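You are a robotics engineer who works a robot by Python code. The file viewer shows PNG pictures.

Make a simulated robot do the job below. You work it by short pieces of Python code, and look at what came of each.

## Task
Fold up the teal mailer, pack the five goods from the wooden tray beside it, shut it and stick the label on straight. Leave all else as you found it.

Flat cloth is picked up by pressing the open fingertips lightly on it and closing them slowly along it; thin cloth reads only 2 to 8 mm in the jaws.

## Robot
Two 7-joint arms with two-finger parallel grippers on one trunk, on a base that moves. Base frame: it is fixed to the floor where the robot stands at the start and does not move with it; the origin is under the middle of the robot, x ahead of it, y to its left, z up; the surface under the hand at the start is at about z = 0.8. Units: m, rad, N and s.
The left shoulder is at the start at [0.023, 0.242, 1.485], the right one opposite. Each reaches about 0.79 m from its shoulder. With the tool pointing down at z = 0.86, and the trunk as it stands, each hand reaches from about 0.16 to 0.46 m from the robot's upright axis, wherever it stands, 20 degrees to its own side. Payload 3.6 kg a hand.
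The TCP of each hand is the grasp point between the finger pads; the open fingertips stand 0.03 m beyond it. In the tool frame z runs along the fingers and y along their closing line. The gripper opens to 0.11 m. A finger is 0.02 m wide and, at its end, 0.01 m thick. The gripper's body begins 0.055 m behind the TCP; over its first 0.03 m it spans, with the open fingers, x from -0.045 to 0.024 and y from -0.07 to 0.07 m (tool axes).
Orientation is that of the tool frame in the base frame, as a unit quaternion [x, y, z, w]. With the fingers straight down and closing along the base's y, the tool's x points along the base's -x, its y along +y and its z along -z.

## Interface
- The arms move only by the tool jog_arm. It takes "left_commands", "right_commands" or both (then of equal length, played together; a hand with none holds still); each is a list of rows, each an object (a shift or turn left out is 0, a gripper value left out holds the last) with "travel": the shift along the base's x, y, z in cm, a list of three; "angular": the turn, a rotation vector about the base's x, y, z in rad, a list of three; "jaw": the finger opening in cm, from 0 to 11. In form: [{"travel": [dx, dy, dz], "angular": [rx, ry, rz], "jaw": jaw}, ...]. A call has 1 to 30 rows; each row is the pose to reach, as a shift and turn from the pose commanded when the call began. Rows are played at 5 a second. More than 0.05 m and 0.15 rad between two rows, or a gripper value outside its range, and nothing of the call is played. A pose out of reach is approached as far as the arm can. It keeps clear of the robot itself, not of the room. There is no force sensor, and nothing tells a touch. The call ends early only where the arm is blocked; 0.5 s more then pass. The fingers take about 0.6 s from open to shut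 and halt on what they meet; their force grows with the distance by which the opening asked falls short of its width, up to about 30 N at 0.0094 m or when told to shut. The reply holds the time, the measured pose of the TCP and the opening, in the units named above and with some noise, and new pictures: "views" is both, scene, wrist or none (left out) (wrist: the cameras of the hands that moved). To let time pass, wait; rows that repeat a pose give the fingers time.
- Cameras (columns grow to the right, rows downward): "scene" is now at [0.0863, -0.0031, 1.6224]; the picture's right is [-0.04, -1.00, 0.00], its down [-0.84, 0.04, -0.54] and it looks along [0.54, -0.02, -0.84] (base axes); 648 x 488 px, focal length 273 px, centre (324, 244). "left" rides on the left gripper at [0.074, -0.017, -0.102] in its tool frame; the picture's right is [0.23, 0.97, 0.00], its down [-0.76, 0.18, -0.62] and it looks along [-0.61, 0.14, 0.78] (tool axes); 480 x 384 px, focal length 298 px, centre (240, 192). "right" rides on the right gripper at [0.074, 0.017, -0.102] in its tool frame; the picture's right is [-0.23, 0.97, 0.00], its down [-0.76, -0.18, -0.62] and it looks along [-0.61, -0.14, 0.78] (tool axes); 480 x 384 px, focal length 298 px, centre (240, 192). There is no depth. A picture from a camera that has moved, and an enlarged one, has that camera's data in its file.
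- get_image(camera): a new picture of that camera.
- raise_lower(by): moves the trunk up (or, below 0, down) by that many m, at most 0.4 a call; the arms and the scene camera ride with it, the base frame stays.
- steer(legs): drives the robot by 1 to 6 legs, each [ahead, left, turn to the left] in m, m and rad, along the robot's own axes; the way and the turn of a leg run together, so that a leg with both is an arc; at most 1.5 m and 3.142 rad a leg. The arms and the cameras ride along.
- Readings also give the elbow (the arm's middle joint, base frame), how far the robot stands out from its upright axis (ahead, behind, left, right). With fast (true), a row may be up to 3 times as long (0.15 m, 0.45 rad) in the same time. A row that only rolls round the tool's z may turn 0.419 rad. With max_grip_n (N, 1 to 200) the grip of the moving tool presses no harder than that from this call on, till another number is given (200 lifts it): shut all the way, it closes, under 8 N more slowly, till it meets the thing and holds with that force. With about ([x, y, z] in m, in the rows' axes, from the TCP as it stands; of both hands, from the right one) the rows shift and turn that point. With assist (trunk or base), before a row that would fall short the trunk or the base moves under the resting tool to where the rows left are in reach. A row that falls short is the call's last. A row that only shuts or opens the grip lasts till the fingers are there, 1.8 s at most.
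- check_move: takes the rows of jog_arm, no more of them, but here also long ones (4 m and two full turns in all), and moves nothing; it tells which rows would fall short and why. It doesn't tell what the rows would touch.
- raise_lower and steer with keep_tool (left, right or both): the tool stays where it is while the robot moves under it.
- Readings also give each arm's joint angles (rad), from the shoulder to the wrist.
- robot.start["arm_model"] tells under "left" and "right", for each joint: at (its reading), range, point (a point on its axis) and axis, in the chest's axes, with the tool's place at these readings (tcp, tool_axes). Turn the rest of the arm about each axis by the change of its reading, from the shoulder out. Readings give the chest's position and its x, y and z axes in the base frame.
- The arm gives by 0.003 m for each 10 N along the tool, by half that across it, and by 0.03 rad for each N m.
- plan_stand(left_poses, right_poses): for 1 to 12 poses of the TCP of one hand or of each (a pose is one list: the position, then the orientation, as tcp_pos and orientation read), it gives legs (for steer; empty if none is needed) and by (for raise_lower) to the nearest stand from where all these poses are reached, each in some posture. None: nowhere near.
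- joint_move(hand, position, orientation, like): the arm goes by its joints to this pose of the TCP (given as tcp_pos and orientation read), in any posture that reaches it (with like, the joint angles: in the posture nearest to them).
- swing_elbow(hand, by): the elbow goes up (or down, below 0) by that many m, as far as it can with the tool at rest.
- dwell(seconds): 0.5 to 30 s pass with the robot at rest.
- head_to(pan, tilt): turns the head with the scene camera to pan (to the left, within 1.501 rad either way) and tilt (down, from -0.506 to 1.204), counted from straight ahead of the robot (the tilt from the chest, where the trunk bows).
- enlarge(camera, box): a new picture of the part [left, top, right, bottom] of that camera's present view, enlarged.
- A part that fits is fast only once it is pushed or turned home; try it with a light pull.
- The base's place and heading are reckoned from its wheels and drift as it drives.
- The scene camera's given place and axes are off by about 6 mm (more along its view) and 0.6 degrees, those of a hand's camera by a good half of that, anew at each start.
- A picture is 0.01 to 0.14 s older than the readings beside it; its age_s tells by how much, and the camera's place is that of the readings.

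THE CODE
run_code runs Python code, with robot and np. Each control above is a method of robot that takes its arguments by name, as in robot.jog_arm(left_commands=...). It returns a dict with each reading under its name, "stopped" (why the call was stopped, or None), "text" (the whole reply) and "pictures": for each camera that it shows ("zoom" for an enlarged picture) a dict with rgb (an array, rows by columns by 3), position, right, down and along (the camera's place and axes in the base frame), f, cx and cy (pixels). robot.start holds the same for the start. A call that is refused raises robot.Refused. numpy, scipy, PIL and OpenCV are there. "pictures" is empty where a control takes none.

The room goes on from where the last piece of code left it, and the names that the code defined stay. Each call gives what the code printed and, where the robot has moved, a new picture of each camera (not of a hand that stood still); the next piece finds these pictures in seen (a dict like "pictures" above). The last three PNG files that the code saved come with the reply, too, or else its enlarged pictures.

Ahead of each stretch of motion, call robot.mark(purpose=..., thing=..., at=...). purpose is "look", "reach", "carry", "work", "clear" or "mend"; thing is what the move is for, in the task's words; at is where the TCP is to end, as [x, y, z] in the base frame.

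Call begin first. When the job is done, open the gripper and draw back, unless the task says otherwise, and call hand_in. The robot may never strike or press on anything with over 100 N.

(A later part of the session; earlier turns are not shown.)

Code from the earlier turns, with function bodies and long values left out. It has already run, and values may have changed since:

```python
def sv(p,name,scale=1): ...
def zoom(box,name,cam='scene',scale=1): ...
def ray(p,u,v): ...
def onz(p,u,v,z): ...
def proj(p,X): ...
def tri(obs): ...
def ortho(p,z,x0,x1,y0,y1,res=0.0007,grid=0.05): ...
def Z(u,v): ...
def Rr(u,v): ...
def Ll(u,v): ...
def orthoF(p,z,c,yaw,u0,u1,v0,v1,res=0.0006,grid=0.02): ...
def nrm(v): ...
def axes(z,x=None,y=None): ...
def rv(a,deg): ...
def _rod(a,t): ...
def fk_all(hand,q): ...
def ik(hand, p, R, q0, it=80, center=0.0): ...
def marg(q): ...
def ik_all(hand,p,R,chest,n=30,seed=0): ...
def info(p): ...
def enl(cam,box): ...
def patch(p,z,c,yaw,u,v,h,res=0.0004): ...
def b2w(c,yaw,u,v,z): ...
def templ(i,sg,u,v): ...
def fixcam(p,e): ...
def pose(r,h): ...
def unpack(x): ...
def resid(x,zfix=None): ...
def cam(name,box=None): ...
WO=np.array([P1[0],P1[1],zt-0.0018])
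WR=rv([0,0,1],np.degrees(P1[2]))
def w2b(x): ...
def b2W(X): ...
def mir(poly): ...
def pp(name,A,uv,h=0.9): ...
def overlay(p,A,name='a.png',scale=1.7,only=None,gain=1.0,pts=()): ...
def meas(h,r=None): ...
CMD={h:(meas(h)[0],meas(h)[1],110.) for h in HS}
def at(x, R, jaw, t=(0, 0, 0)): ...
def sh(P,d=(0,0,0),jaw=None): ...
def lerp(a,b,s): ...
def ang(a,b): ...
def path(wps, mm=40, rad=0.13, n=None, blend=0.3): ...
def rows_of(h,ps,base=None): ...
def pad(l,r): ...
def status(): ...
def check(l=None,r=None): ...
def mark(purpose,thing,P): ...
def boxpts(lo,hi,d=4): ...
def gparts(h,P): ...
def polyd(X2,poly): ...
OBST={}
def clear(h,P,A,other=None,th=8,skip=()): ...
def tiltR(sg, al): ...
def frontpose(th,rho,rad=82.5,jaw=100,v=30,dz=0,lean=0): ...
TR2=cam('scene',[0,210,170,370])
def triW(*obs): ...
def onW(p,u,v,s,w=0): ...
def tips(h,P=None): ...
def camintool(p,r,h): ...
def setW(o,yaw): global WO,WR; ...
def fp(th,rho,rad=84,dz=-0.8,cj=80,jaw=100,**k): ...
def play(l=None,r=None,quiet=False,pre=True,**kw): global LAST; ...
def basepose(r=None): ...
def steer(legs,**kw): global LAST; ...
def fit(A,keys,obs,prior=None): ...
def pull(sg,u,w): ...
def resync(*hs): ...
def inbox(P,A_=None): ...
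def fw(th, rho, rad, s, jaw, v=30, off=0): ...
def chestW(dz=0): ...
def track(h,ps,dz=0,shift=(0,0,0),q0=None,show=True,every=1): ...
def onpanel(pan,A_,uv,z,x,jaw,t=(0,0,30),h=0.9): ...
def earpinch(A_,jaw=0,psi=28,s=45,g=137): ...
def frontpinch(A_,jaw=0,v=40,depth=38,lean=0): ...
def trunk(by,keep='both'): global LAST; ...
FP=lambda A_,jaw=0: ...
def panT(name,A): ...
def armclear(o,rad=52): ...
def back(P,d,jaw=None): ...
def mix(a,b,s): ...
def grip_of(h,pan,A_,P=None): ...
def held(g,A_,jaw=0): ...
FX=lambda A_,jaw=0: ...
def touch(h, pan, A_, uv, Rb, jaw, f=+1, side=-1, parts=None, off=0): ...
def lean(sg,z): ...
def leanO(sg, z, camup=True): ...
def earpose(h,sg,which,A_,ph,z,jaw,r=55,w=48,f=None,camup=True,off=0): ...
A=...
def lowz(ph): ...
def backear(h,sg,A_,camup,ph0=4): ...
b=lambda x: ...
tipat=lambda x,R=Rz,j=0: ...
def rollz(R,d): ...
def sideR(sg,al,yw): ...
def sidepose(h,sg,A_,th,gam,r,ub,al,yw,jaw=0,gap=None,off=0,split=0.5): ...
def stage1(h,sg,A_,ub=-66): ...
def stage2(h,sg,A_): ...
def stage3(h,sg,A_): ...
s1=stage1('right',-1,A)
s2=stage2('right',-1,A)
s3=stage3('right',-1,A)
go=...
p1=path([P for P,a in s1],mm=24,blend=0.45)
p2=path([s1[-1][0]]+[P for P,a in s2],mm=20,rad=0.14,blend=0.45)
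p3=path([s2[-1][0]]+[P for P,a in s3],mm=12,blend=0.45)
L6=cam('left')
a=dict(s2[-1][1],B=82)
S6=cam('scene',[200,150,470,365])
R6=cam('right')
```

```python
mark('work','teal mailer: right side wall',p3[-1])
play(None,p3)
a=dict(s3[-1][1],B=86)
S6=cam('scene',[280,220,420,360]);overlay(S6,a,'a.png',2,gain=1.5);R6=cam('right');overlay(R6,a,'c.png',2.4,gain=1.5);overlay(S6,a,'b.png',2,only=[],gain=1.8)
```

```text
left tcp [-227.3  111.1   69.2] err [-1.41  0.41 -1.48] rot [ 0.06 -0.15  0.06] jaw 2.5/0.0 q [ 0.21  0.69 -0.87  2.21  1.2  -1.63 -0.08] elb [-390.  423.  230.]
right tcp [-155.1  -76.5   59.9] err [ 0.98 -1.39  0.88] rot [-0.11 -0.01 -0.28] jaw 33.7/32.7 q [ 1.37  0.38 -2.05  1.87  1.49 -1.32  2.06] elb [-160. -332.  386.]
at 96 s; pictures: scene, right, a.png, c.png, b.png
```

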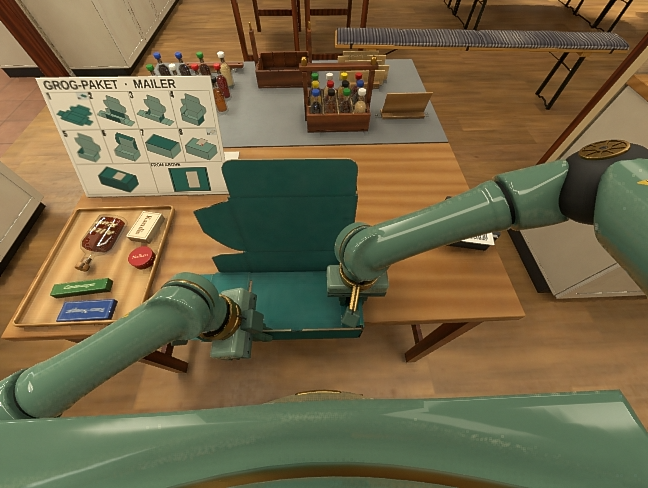

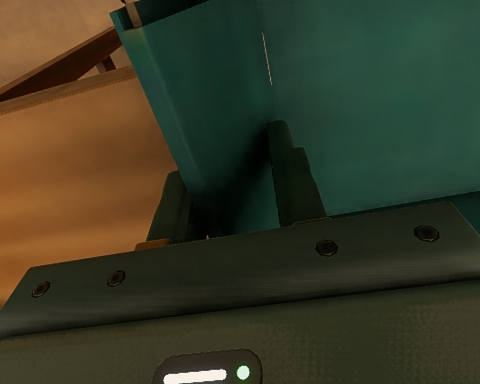

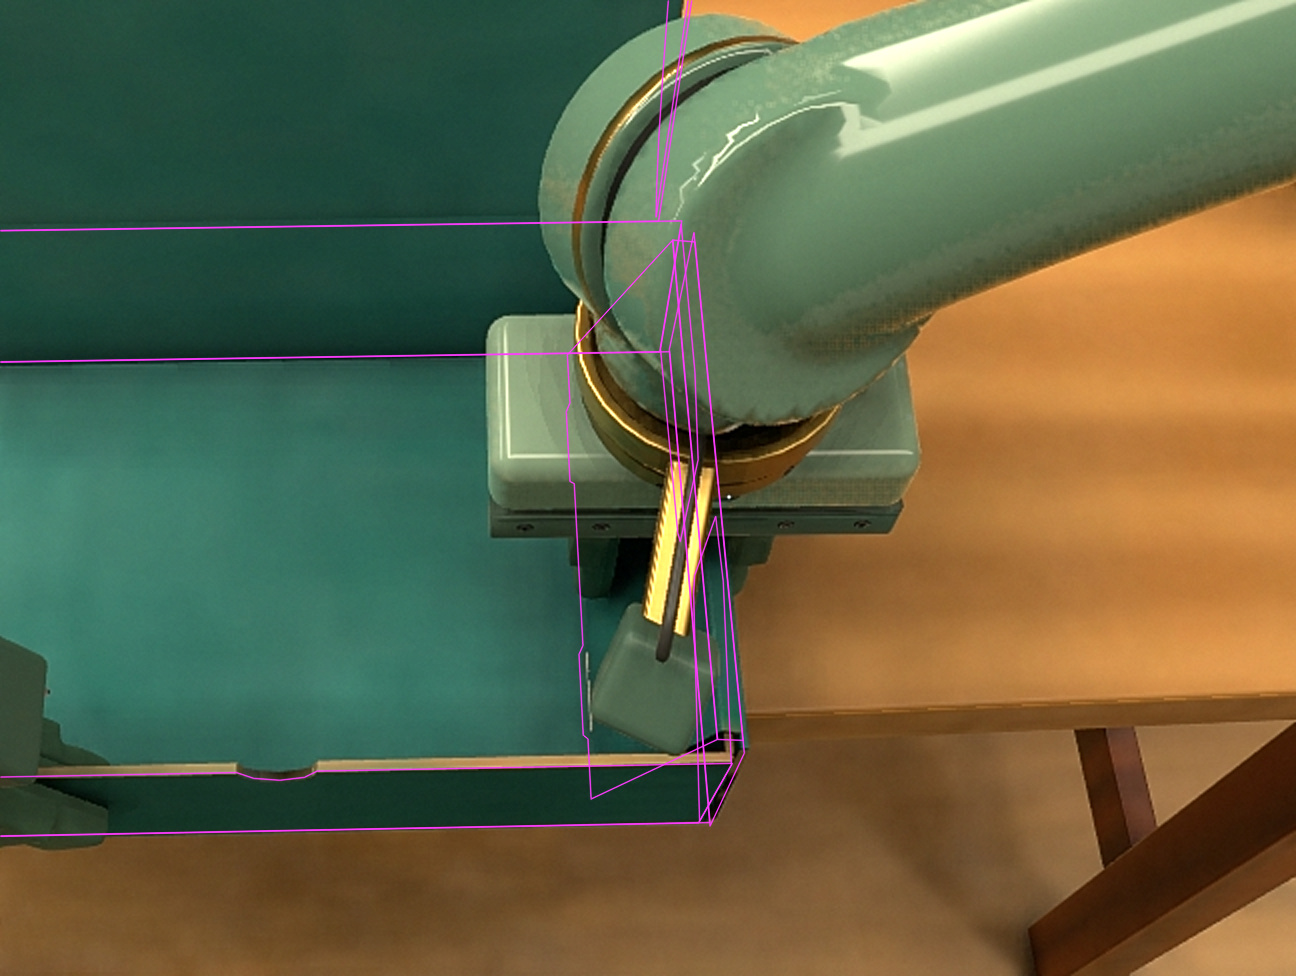

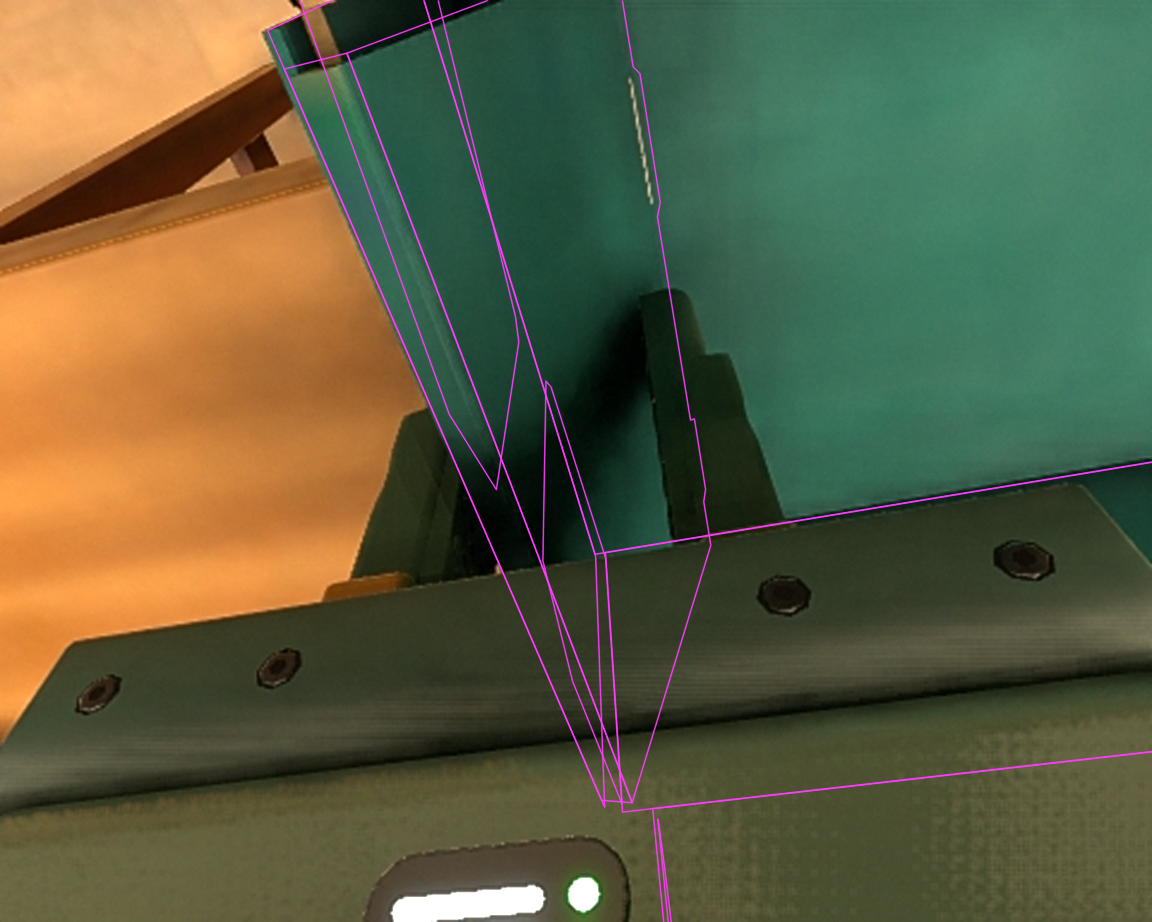

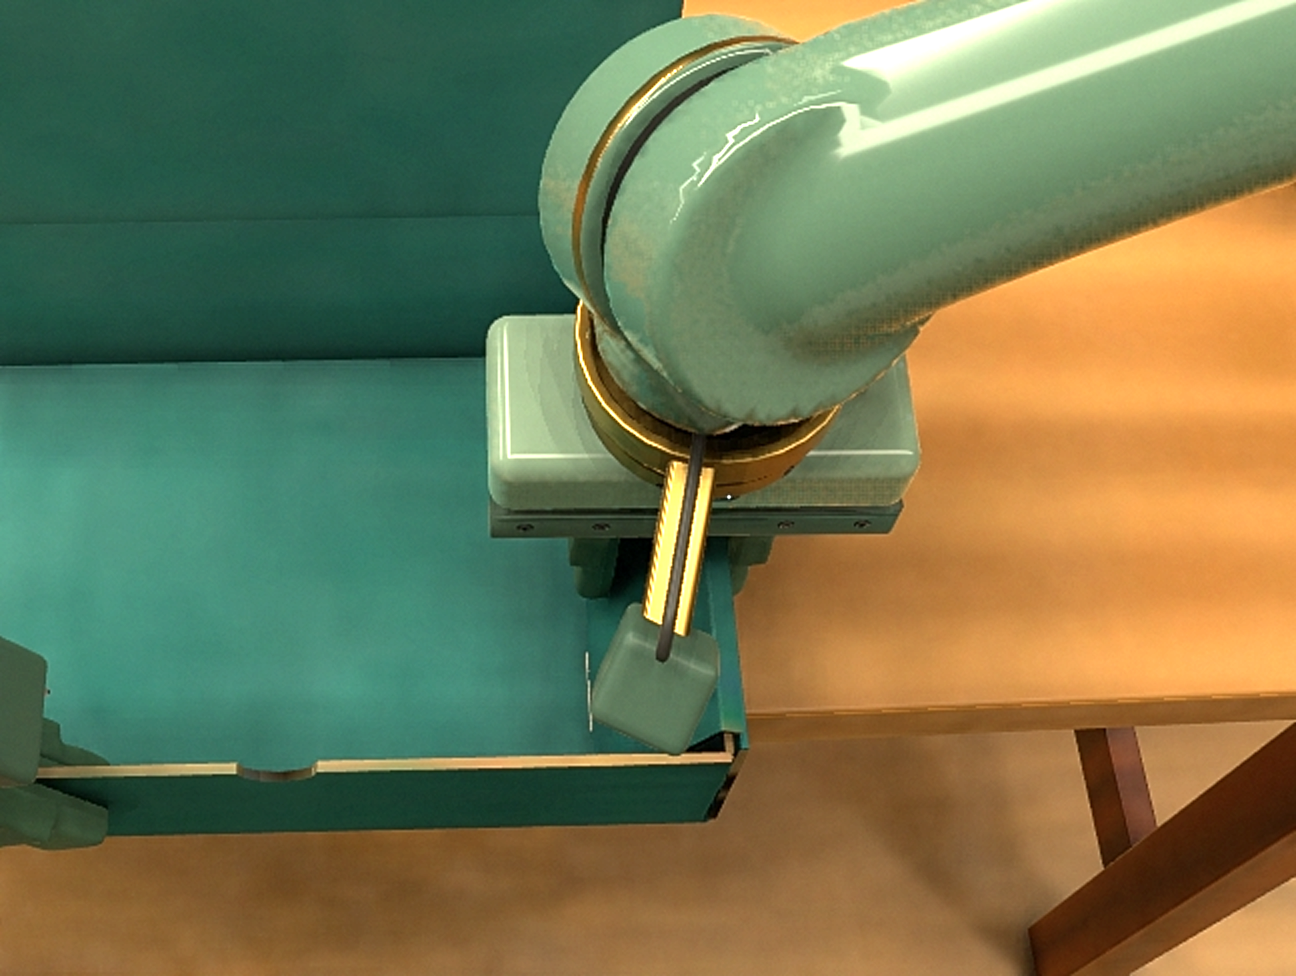

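```python
def squeeze(sg,A_,j0):
    R=panT('base',A_)[0]@sideR(sg,0,90);Rb,t=panT('base',A_)
    return [(Rb@np.array([-10,sg*(130-max(j,10)/2),w])+t,R,float(j)) for j,w in ((26,56),(20,54),(15,53),(11,53),(7,53),(3,53))]
sq=squeeze(-1,A,33);print(sq[0][0],CMD['right'][0])
mark('work','teal mailer: right side wall',sq[-1])
play(None,sq)
a=dict(A,oR=90,sR=90,iR=90,B=86)
S6=cam('scene',[280,220,420,360]);R6=cam('right',[120,0,360,192]);overlay(R6,a,'c.png',2.4,gain=1.8);overlay(S6,a,'a.png',2,only=[],gain=1.8);overlay(R6,a,'b.png',2.4,only=[],gain=2)
```

```text
[-156.1556  -78.6208   56.    ] [-156.0692  -75.0878   59.023 ]
left tcp [-227.3  111.    69.3] err [-1.38  0.31 -1.38] rot [ 0.15 -0.25 -0.09] jaw 2.5/0.0 q [ 0.22  0.69 -0.87  2.21  1.2  -1.64 -0.07] elb [-390.  423.  231.]
right tcp [-155.   -87.2   56.1] err [ 1.32 -0.61  3.1 ] rot [0.23 0.02 0.18] jaw 8.9/3.0 q [ 1.36  0.41 -2.06  1.87  1.47 -1.3   2.03] elb [-163. -338.  387.]
at 97 s; pictures: scene, right, c.png, a.png, b.png
```

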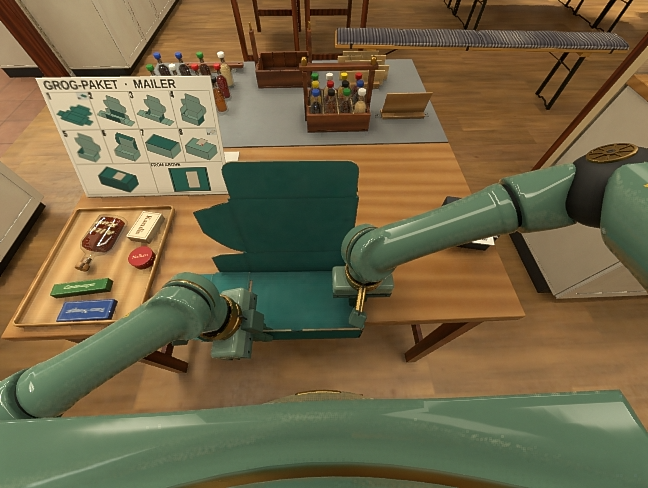

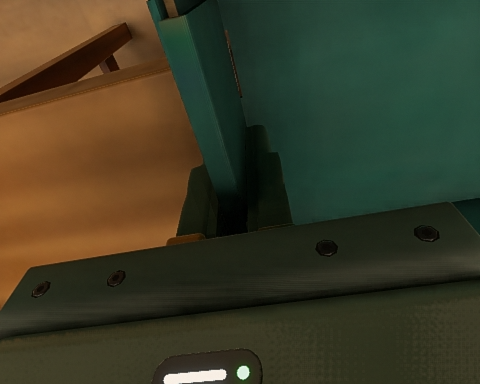

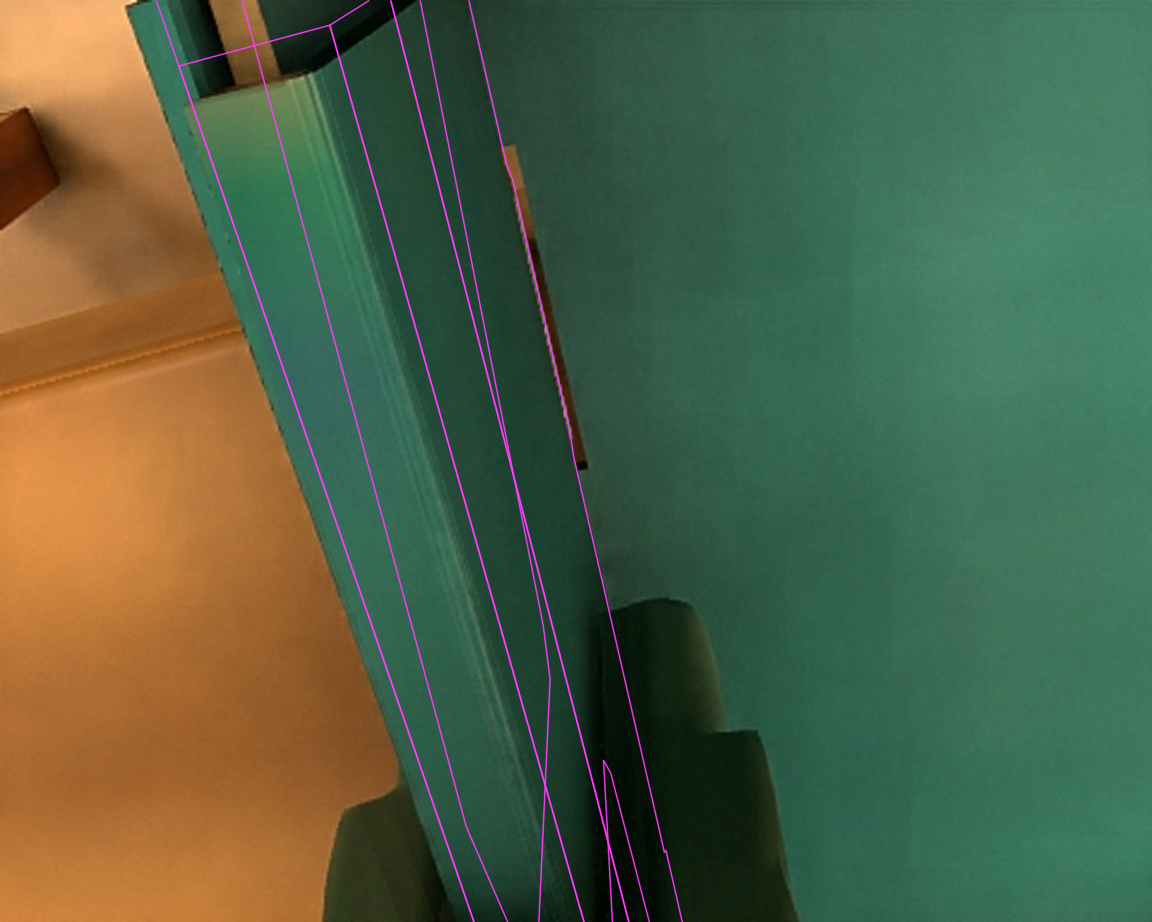

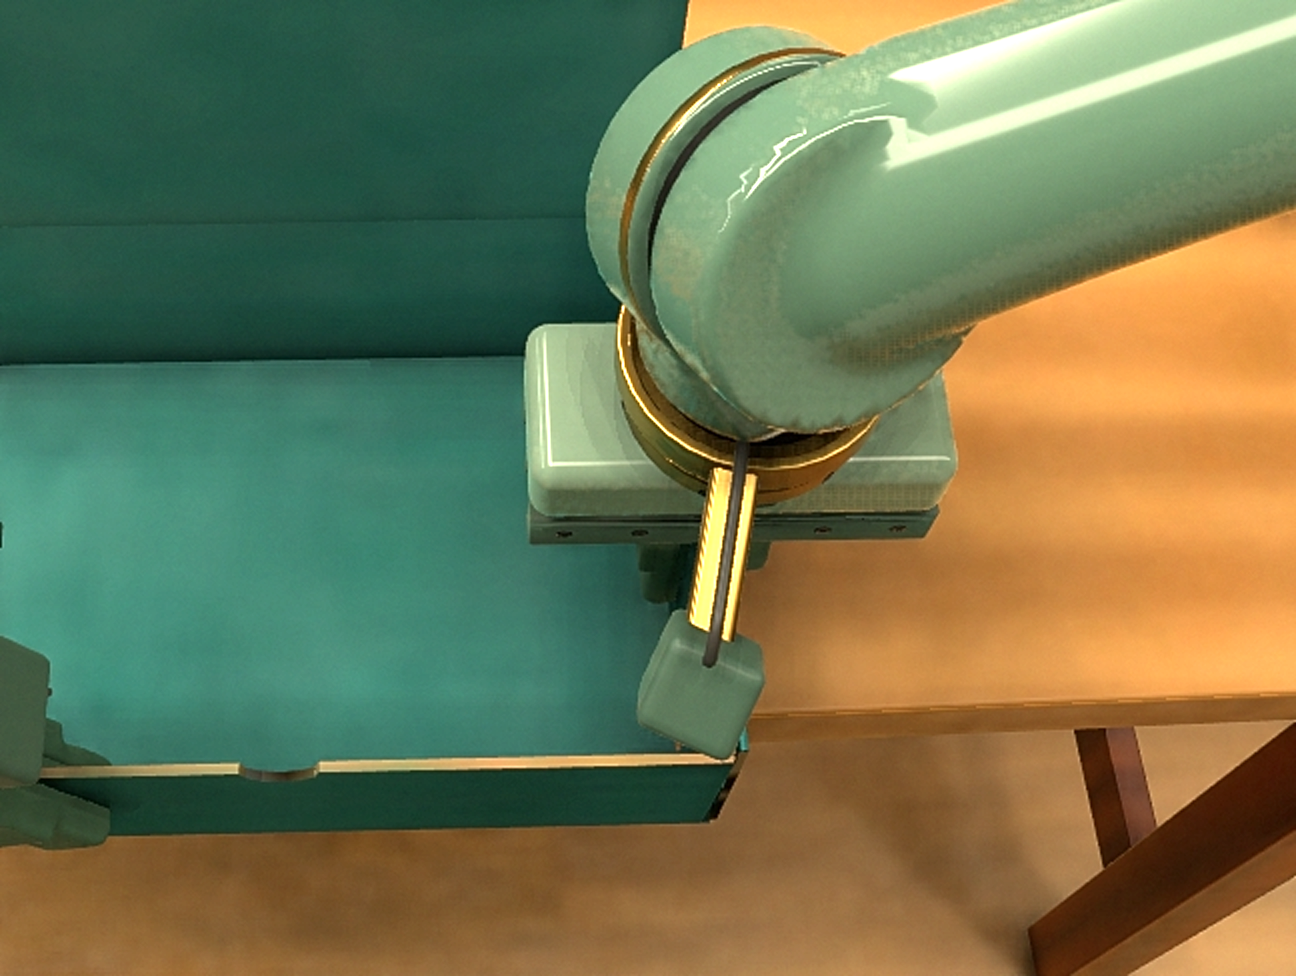

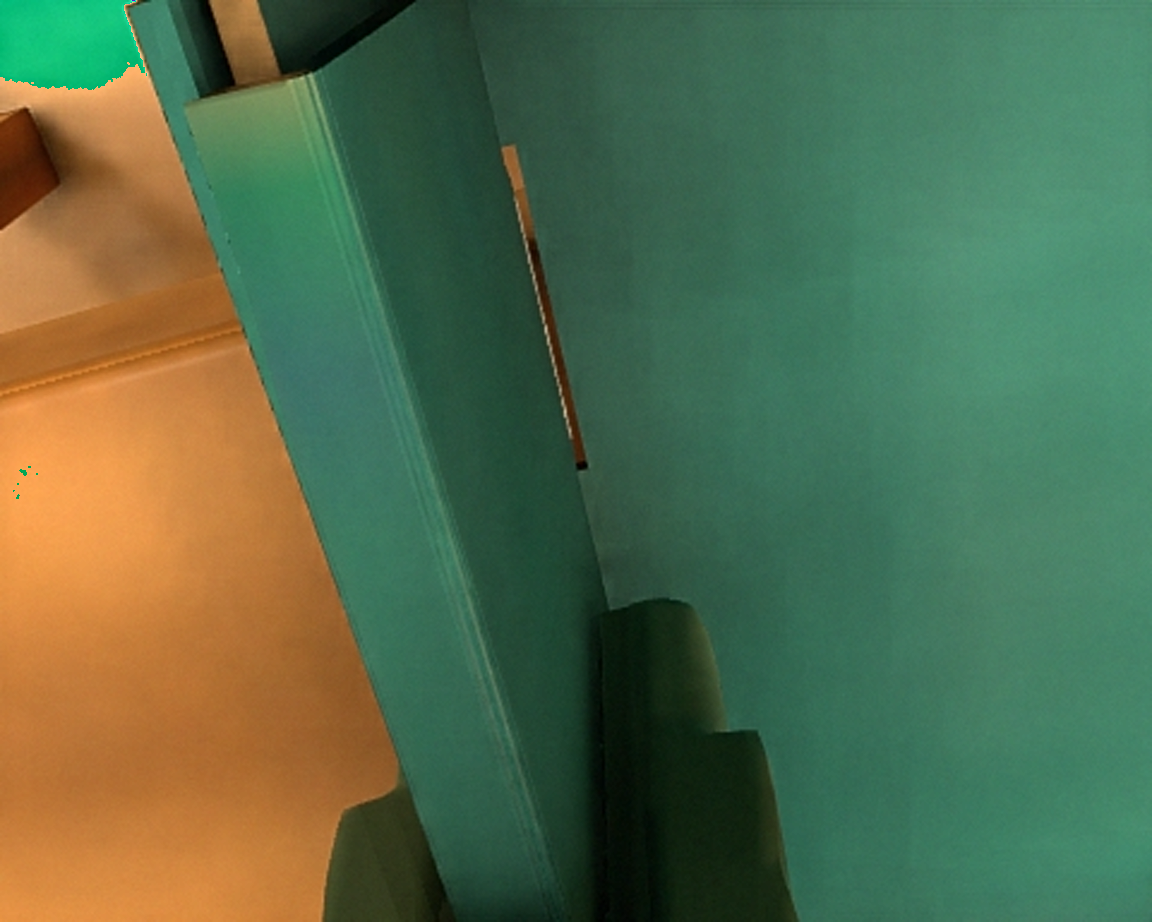

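```python
A.update(oR=90,sR=90,iR=90,B=84,eFR=90,eBR=90)
TR3=cam('scene',[0,190,200,340]);sv(TR3,'a.png',2)
print([onW(TR2,u,v,1.7) for u,v in ((570,772),(612,745),(772,265))])
print([onW(TR2,u,v,1.7,12) for u,v in ((565,758),(598,735),(755,275))])
sv(orthoF(TR3,0.803,WO[:2],np.arctan2(WR[1,0],WR[0,0]),-0.22,0.22,0.33,0.74,res=0.0005),'b.png')
```

```text
[array([-174.1,  407.3,    0. ]), array([-165.,  395.,    0.]), array([ 42.8, 396.2,   0. ])]
[array([-171.5,  402.3,   12. ]), array([-163.8,  393.1,   12. ]), array([ 31.1, 393.9,  12. ])]
at 97 s; pictures: a.png, b.png
```

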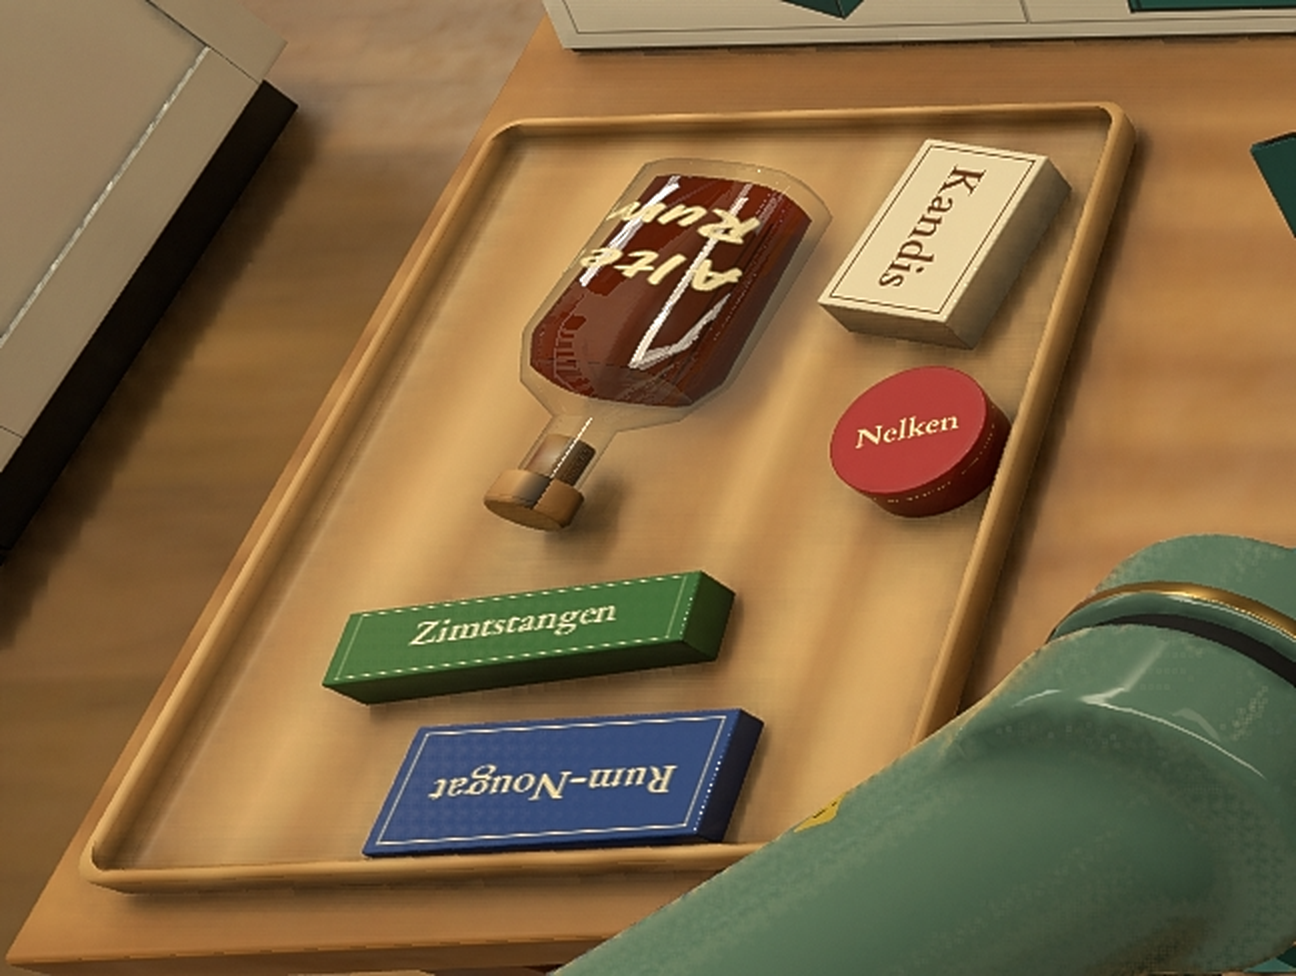

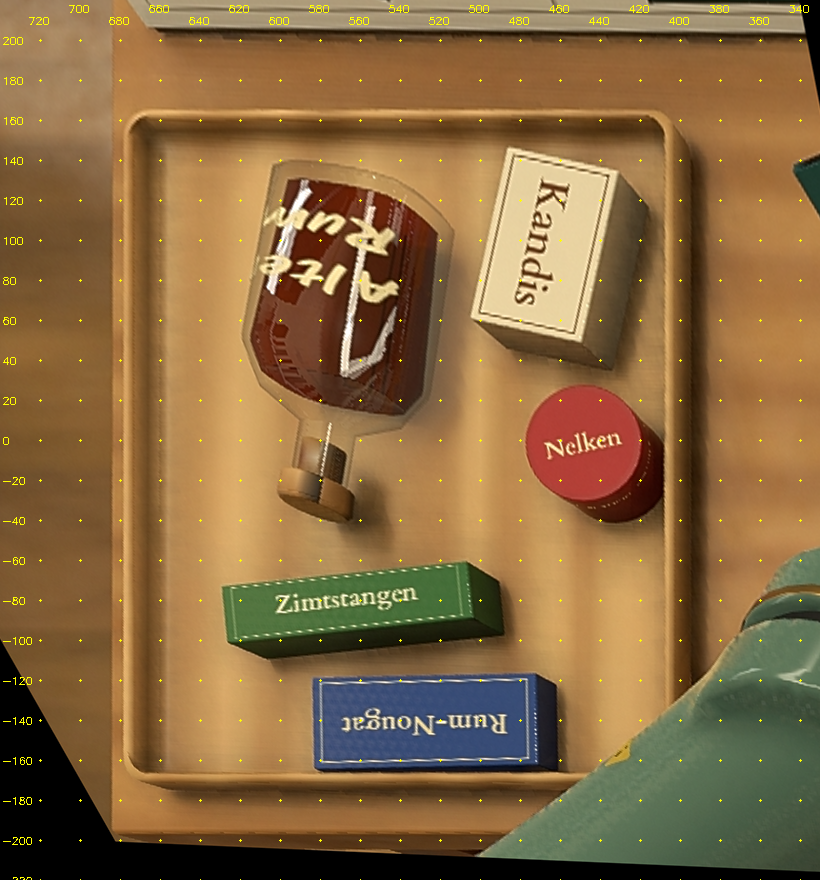

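```python
OBST['tray']=(np.array([-8,529,9.]),np.eye(3),np.array([168,136,9.]))
OBST['goods']=(np.array([-10,515,20.]),np.eye(3),np.array([155,105,20.]))
A['u']=-142.3
gC=grip_of('right','base',A,sh(CMD['right'],(0,0,2.8)))
An=dict(A,u=-146,v=3,yaw=1.5,F=88)
EFl=[earpose('left',1,'F',An,ph,(0,0.5,-0.87),0,56,48,camup=False,off=o) for ph,o in ((0,9),(10,0),(28,0),(48,0),(68,0),(88,0),(106,0),(122,0),(140,0))]
c=CMD['left']
l=[sh(c,jaw=28)]+path([sh(c,jaw=28),back(c,55,28),sh(EFl[0][0],(0,0,48)),EFl[0][0]],mm=30)
n=len(l);As=[mix(A,An,float(np.clip((i-2)/(n-5),0,1))) for i in range(n)]
r=[held(gC,a,3) for a in As];r[-1]=sh(r[-1],(0,0,-1.5))
print([clear('left',P,a,Q) for P,a,Q in zip(l,As,r)])
mark('carry','teal mailer: square it at the table edge',r[-1])
play(l,r)
S6=cam('scene',[180,150,450,365]);overlay(S6,An,'a.png',2);L6=cam('left');overlay(L6,An,'b.png',2.4)
```

```text
[{}, {}, {}, {}, {}, {}, {}]
left tcp [-261.4  197.2   74.1] err [0.45 1.17 0.17] rot [-0.05 -0.26  0.16] jaw 0.0/0.0 q [-0.08  1.05 -0.64  2.27  1.31 -1.16 -0.43] elb [-449.  504.  313.]
right tcp [-155.2 -122.7   55. ] err [-1.52 -0.47  0.7 ] rot [-0.01  0.11 -0.3 ] jaw 8.9/3.0 q [ 1.37  0.51 -2.08  1.92  1.44 -1.28  1.92] elb [-173. -368.  391.]
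at 100 s; pictures: scene, right, left, a.png, b.png
```

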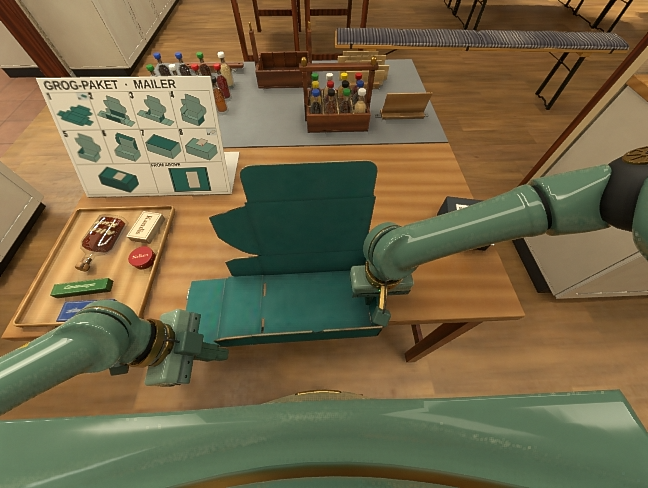

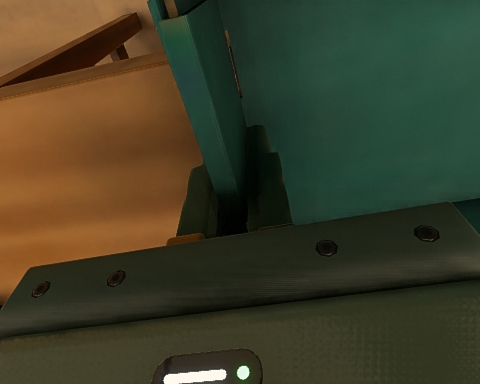

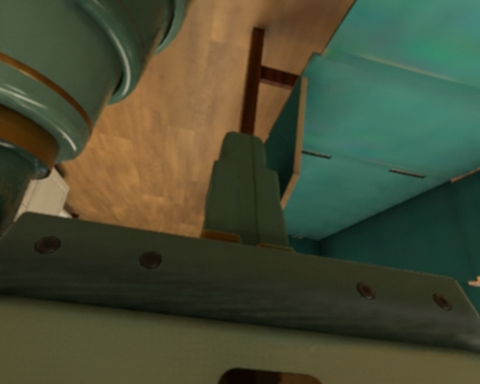

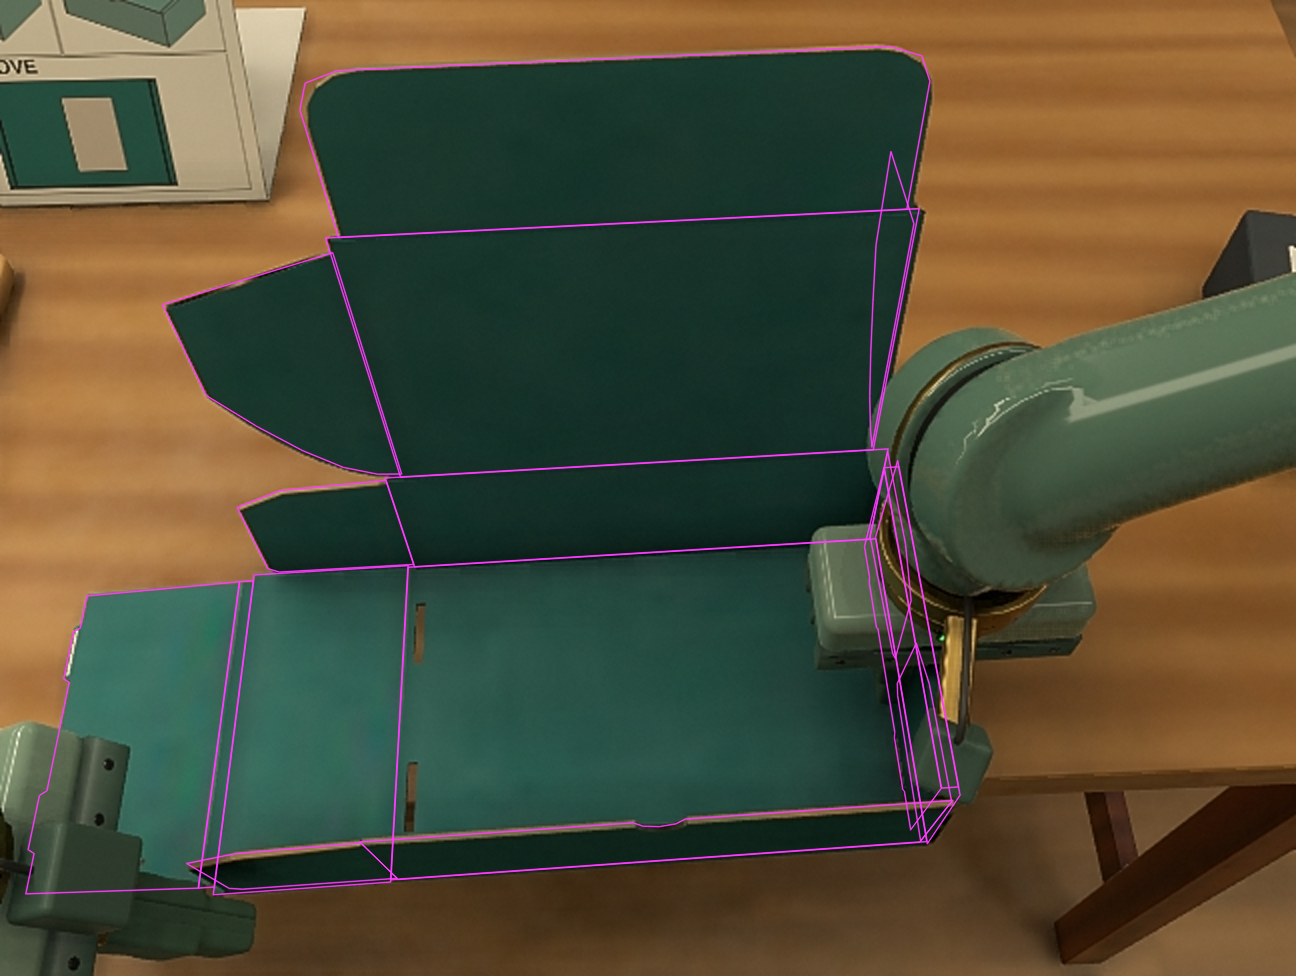

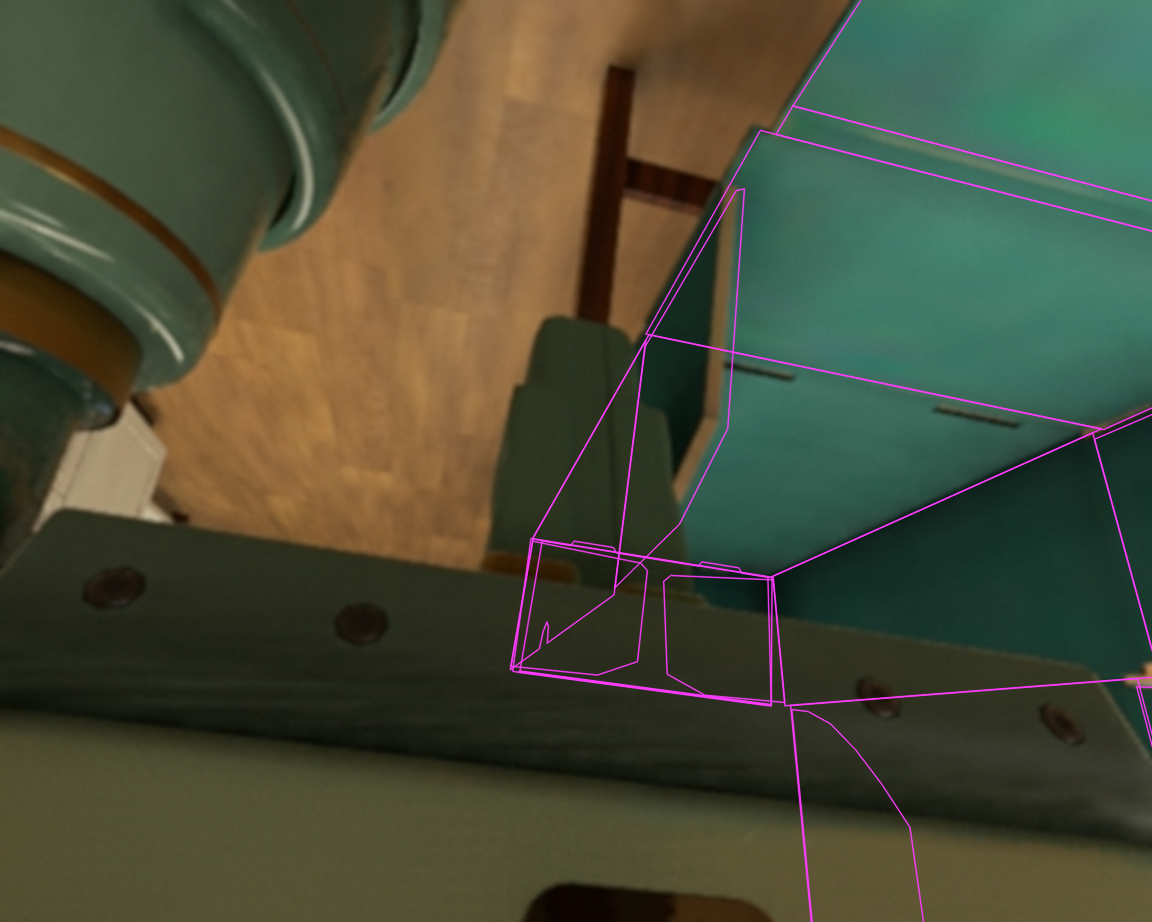

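```python
A=dict(An);resync('left')
zz=(0,0.47,-0.88)
EFl=[earpose('left',1,'F',A,ph,zz,0,60,w,camup=False,off=o) for ph,w,o in ((0,22,4),(10,16,0),(26,14,0),(44,14,0),(62,16,0),(80,22,0),(97,30,0),(112,38,0),(126,44,0),(141,46,0))]
CL=sh(CMD['right'],jaw=0)
for P,a in EFl: print(a['eFL'],clear('left',P,a,CL,th=6))
f1=path([CMD['left']]+[P for P,a in EFl],mm=17,blend=0.45)
A4=dict(A,eFL=91);EB=backear('left',1,A4,False,ph0=0)
for P,a in EB: print(a['eBL'],clear('left',P,a,CL,th=6))
Rl=EB[0][0][1];tipat=lambda x,R,j=0:at(b(x),R,j,(0,0,30))
go=path([f1[-1],tipat((-18,120,46),Rl),tipat((-5,165,46),Rl),tipat((55,232,36),Rl),tipat((108,228,18),Rl),EB[0][0]],mm=34,blend=0.35)
print([clear('left',P,A4,CL,th=8) for P in go])
mark('work','teal mailer: left front ear',f1[-1])
if play(f1,[CL]):
    S7=cam('scene',[180,200,400,365]);overlay(S7,dict(A,eFL=139),'a.png',2)
    mark('reach','teal mailer: left back ear',go[-1])
    play(go,None)
S6=cam('scene',[180,150,450,365]);overlay(S6,A4,'b.png',2);L6=cam('left');overlay(L6,A4,'c.png',2.4)
```

```text
0 {'f+|eFL': 4.4}
10 {'f+|eFL': 0.4}
26 {'f+|eFL': 0.4}
44 {'f+|eFL': 0.4}
62 {'f+|eFL': 0.4, 'f-|eFL': 5.1}
80 {'f+|eFL': 0.4, 'f-|eFL': 2.1}
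97 {'f+|eFL': 1.6, 'f-|eFL': 0.4}
112 {'f+|eFL': 4.1, 'f-|eFL': 0.4}
126 {'f-|eFL': 0.4}
141 {'f-|eFL': 0.4}
0 {'f+|table': 3.1, 'f-|table': 3.1}
8 {'f-|eBL': 0.4, 'f-|oL': 3.4, 'f+|table': 5.0, 'f-|table': 5.0}
26 {'f-|eBL': 0.4, 'f+|oL': 5.5, 'f-|oL': 5.5}
42 {'f-|eBL': 0.4}
58 {'f+|eBL': 5.8, 'f-|eBL': 0.4, 'body|dL': 0.1}
74 {'f+|eBL': 3.5, 'f-|eBL': 0.4, 'body|dL': 2.4}
90 {'f+|eBL': 1.1, 'f-|eBL': 0.4}
106 {'f+|eBL': 0.4, 'f-|eBL': 2.2}
122 {'f+|eBL': 0.4, 'f-|eBL': 4.3}
137 {'f+|eBL': 0.4}
[{'f+|eFL': -0.5, 'f-|eFL': -0.3}, {}, {}, {}, {}, {}, {}, {}, {'f-|eBL': 7.1, 'f+|table': 3.1, 'f-|table': 3.1}]
left tcp [-183.   103.2   74.7] err [ 0.26 -0.5  -0.35] rot [0.14 0.09 0.12] jaw 0.0/0.0 q [ 0.3   0.66 -0.82  2.08  1.33 -1.53 -0.17] elb [-366.  415.  229.]
right tcp [-155.  -122.9   55. ] err [-1.28 -0.62  0.7 ] rot [-0.01  0.11 -0.3 ] jaw 8.9/0.0 q [ 1.38  0.52 -2.08  1.92  1.44 -1.28  1.92] elb [-175. -373.  395.]
left tcp [-38.1 206.   34.6] err [ 0.82 -0.97  0.35] rot [-0.05  0.16  0.1 ] jaw 0.0/0.0 q [ 0.55  0.61 -0.72  1.41  1.64 -1.48 -0.75] elb [-305.  408.  254.]
right tcp [-155.2 -122.6   55. ] err [-1.44 -0.35  0.7 ] rot [-0.01  0.11 -0.3 ] jaw 8.8/0.0 q [ 1.38  0.52 -2.08  1.92  1.44 -1.28  1.93] elb [-177. -369.  392.]
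at 105 s; pictures: scene, left, a.png, b.png, c.png
```

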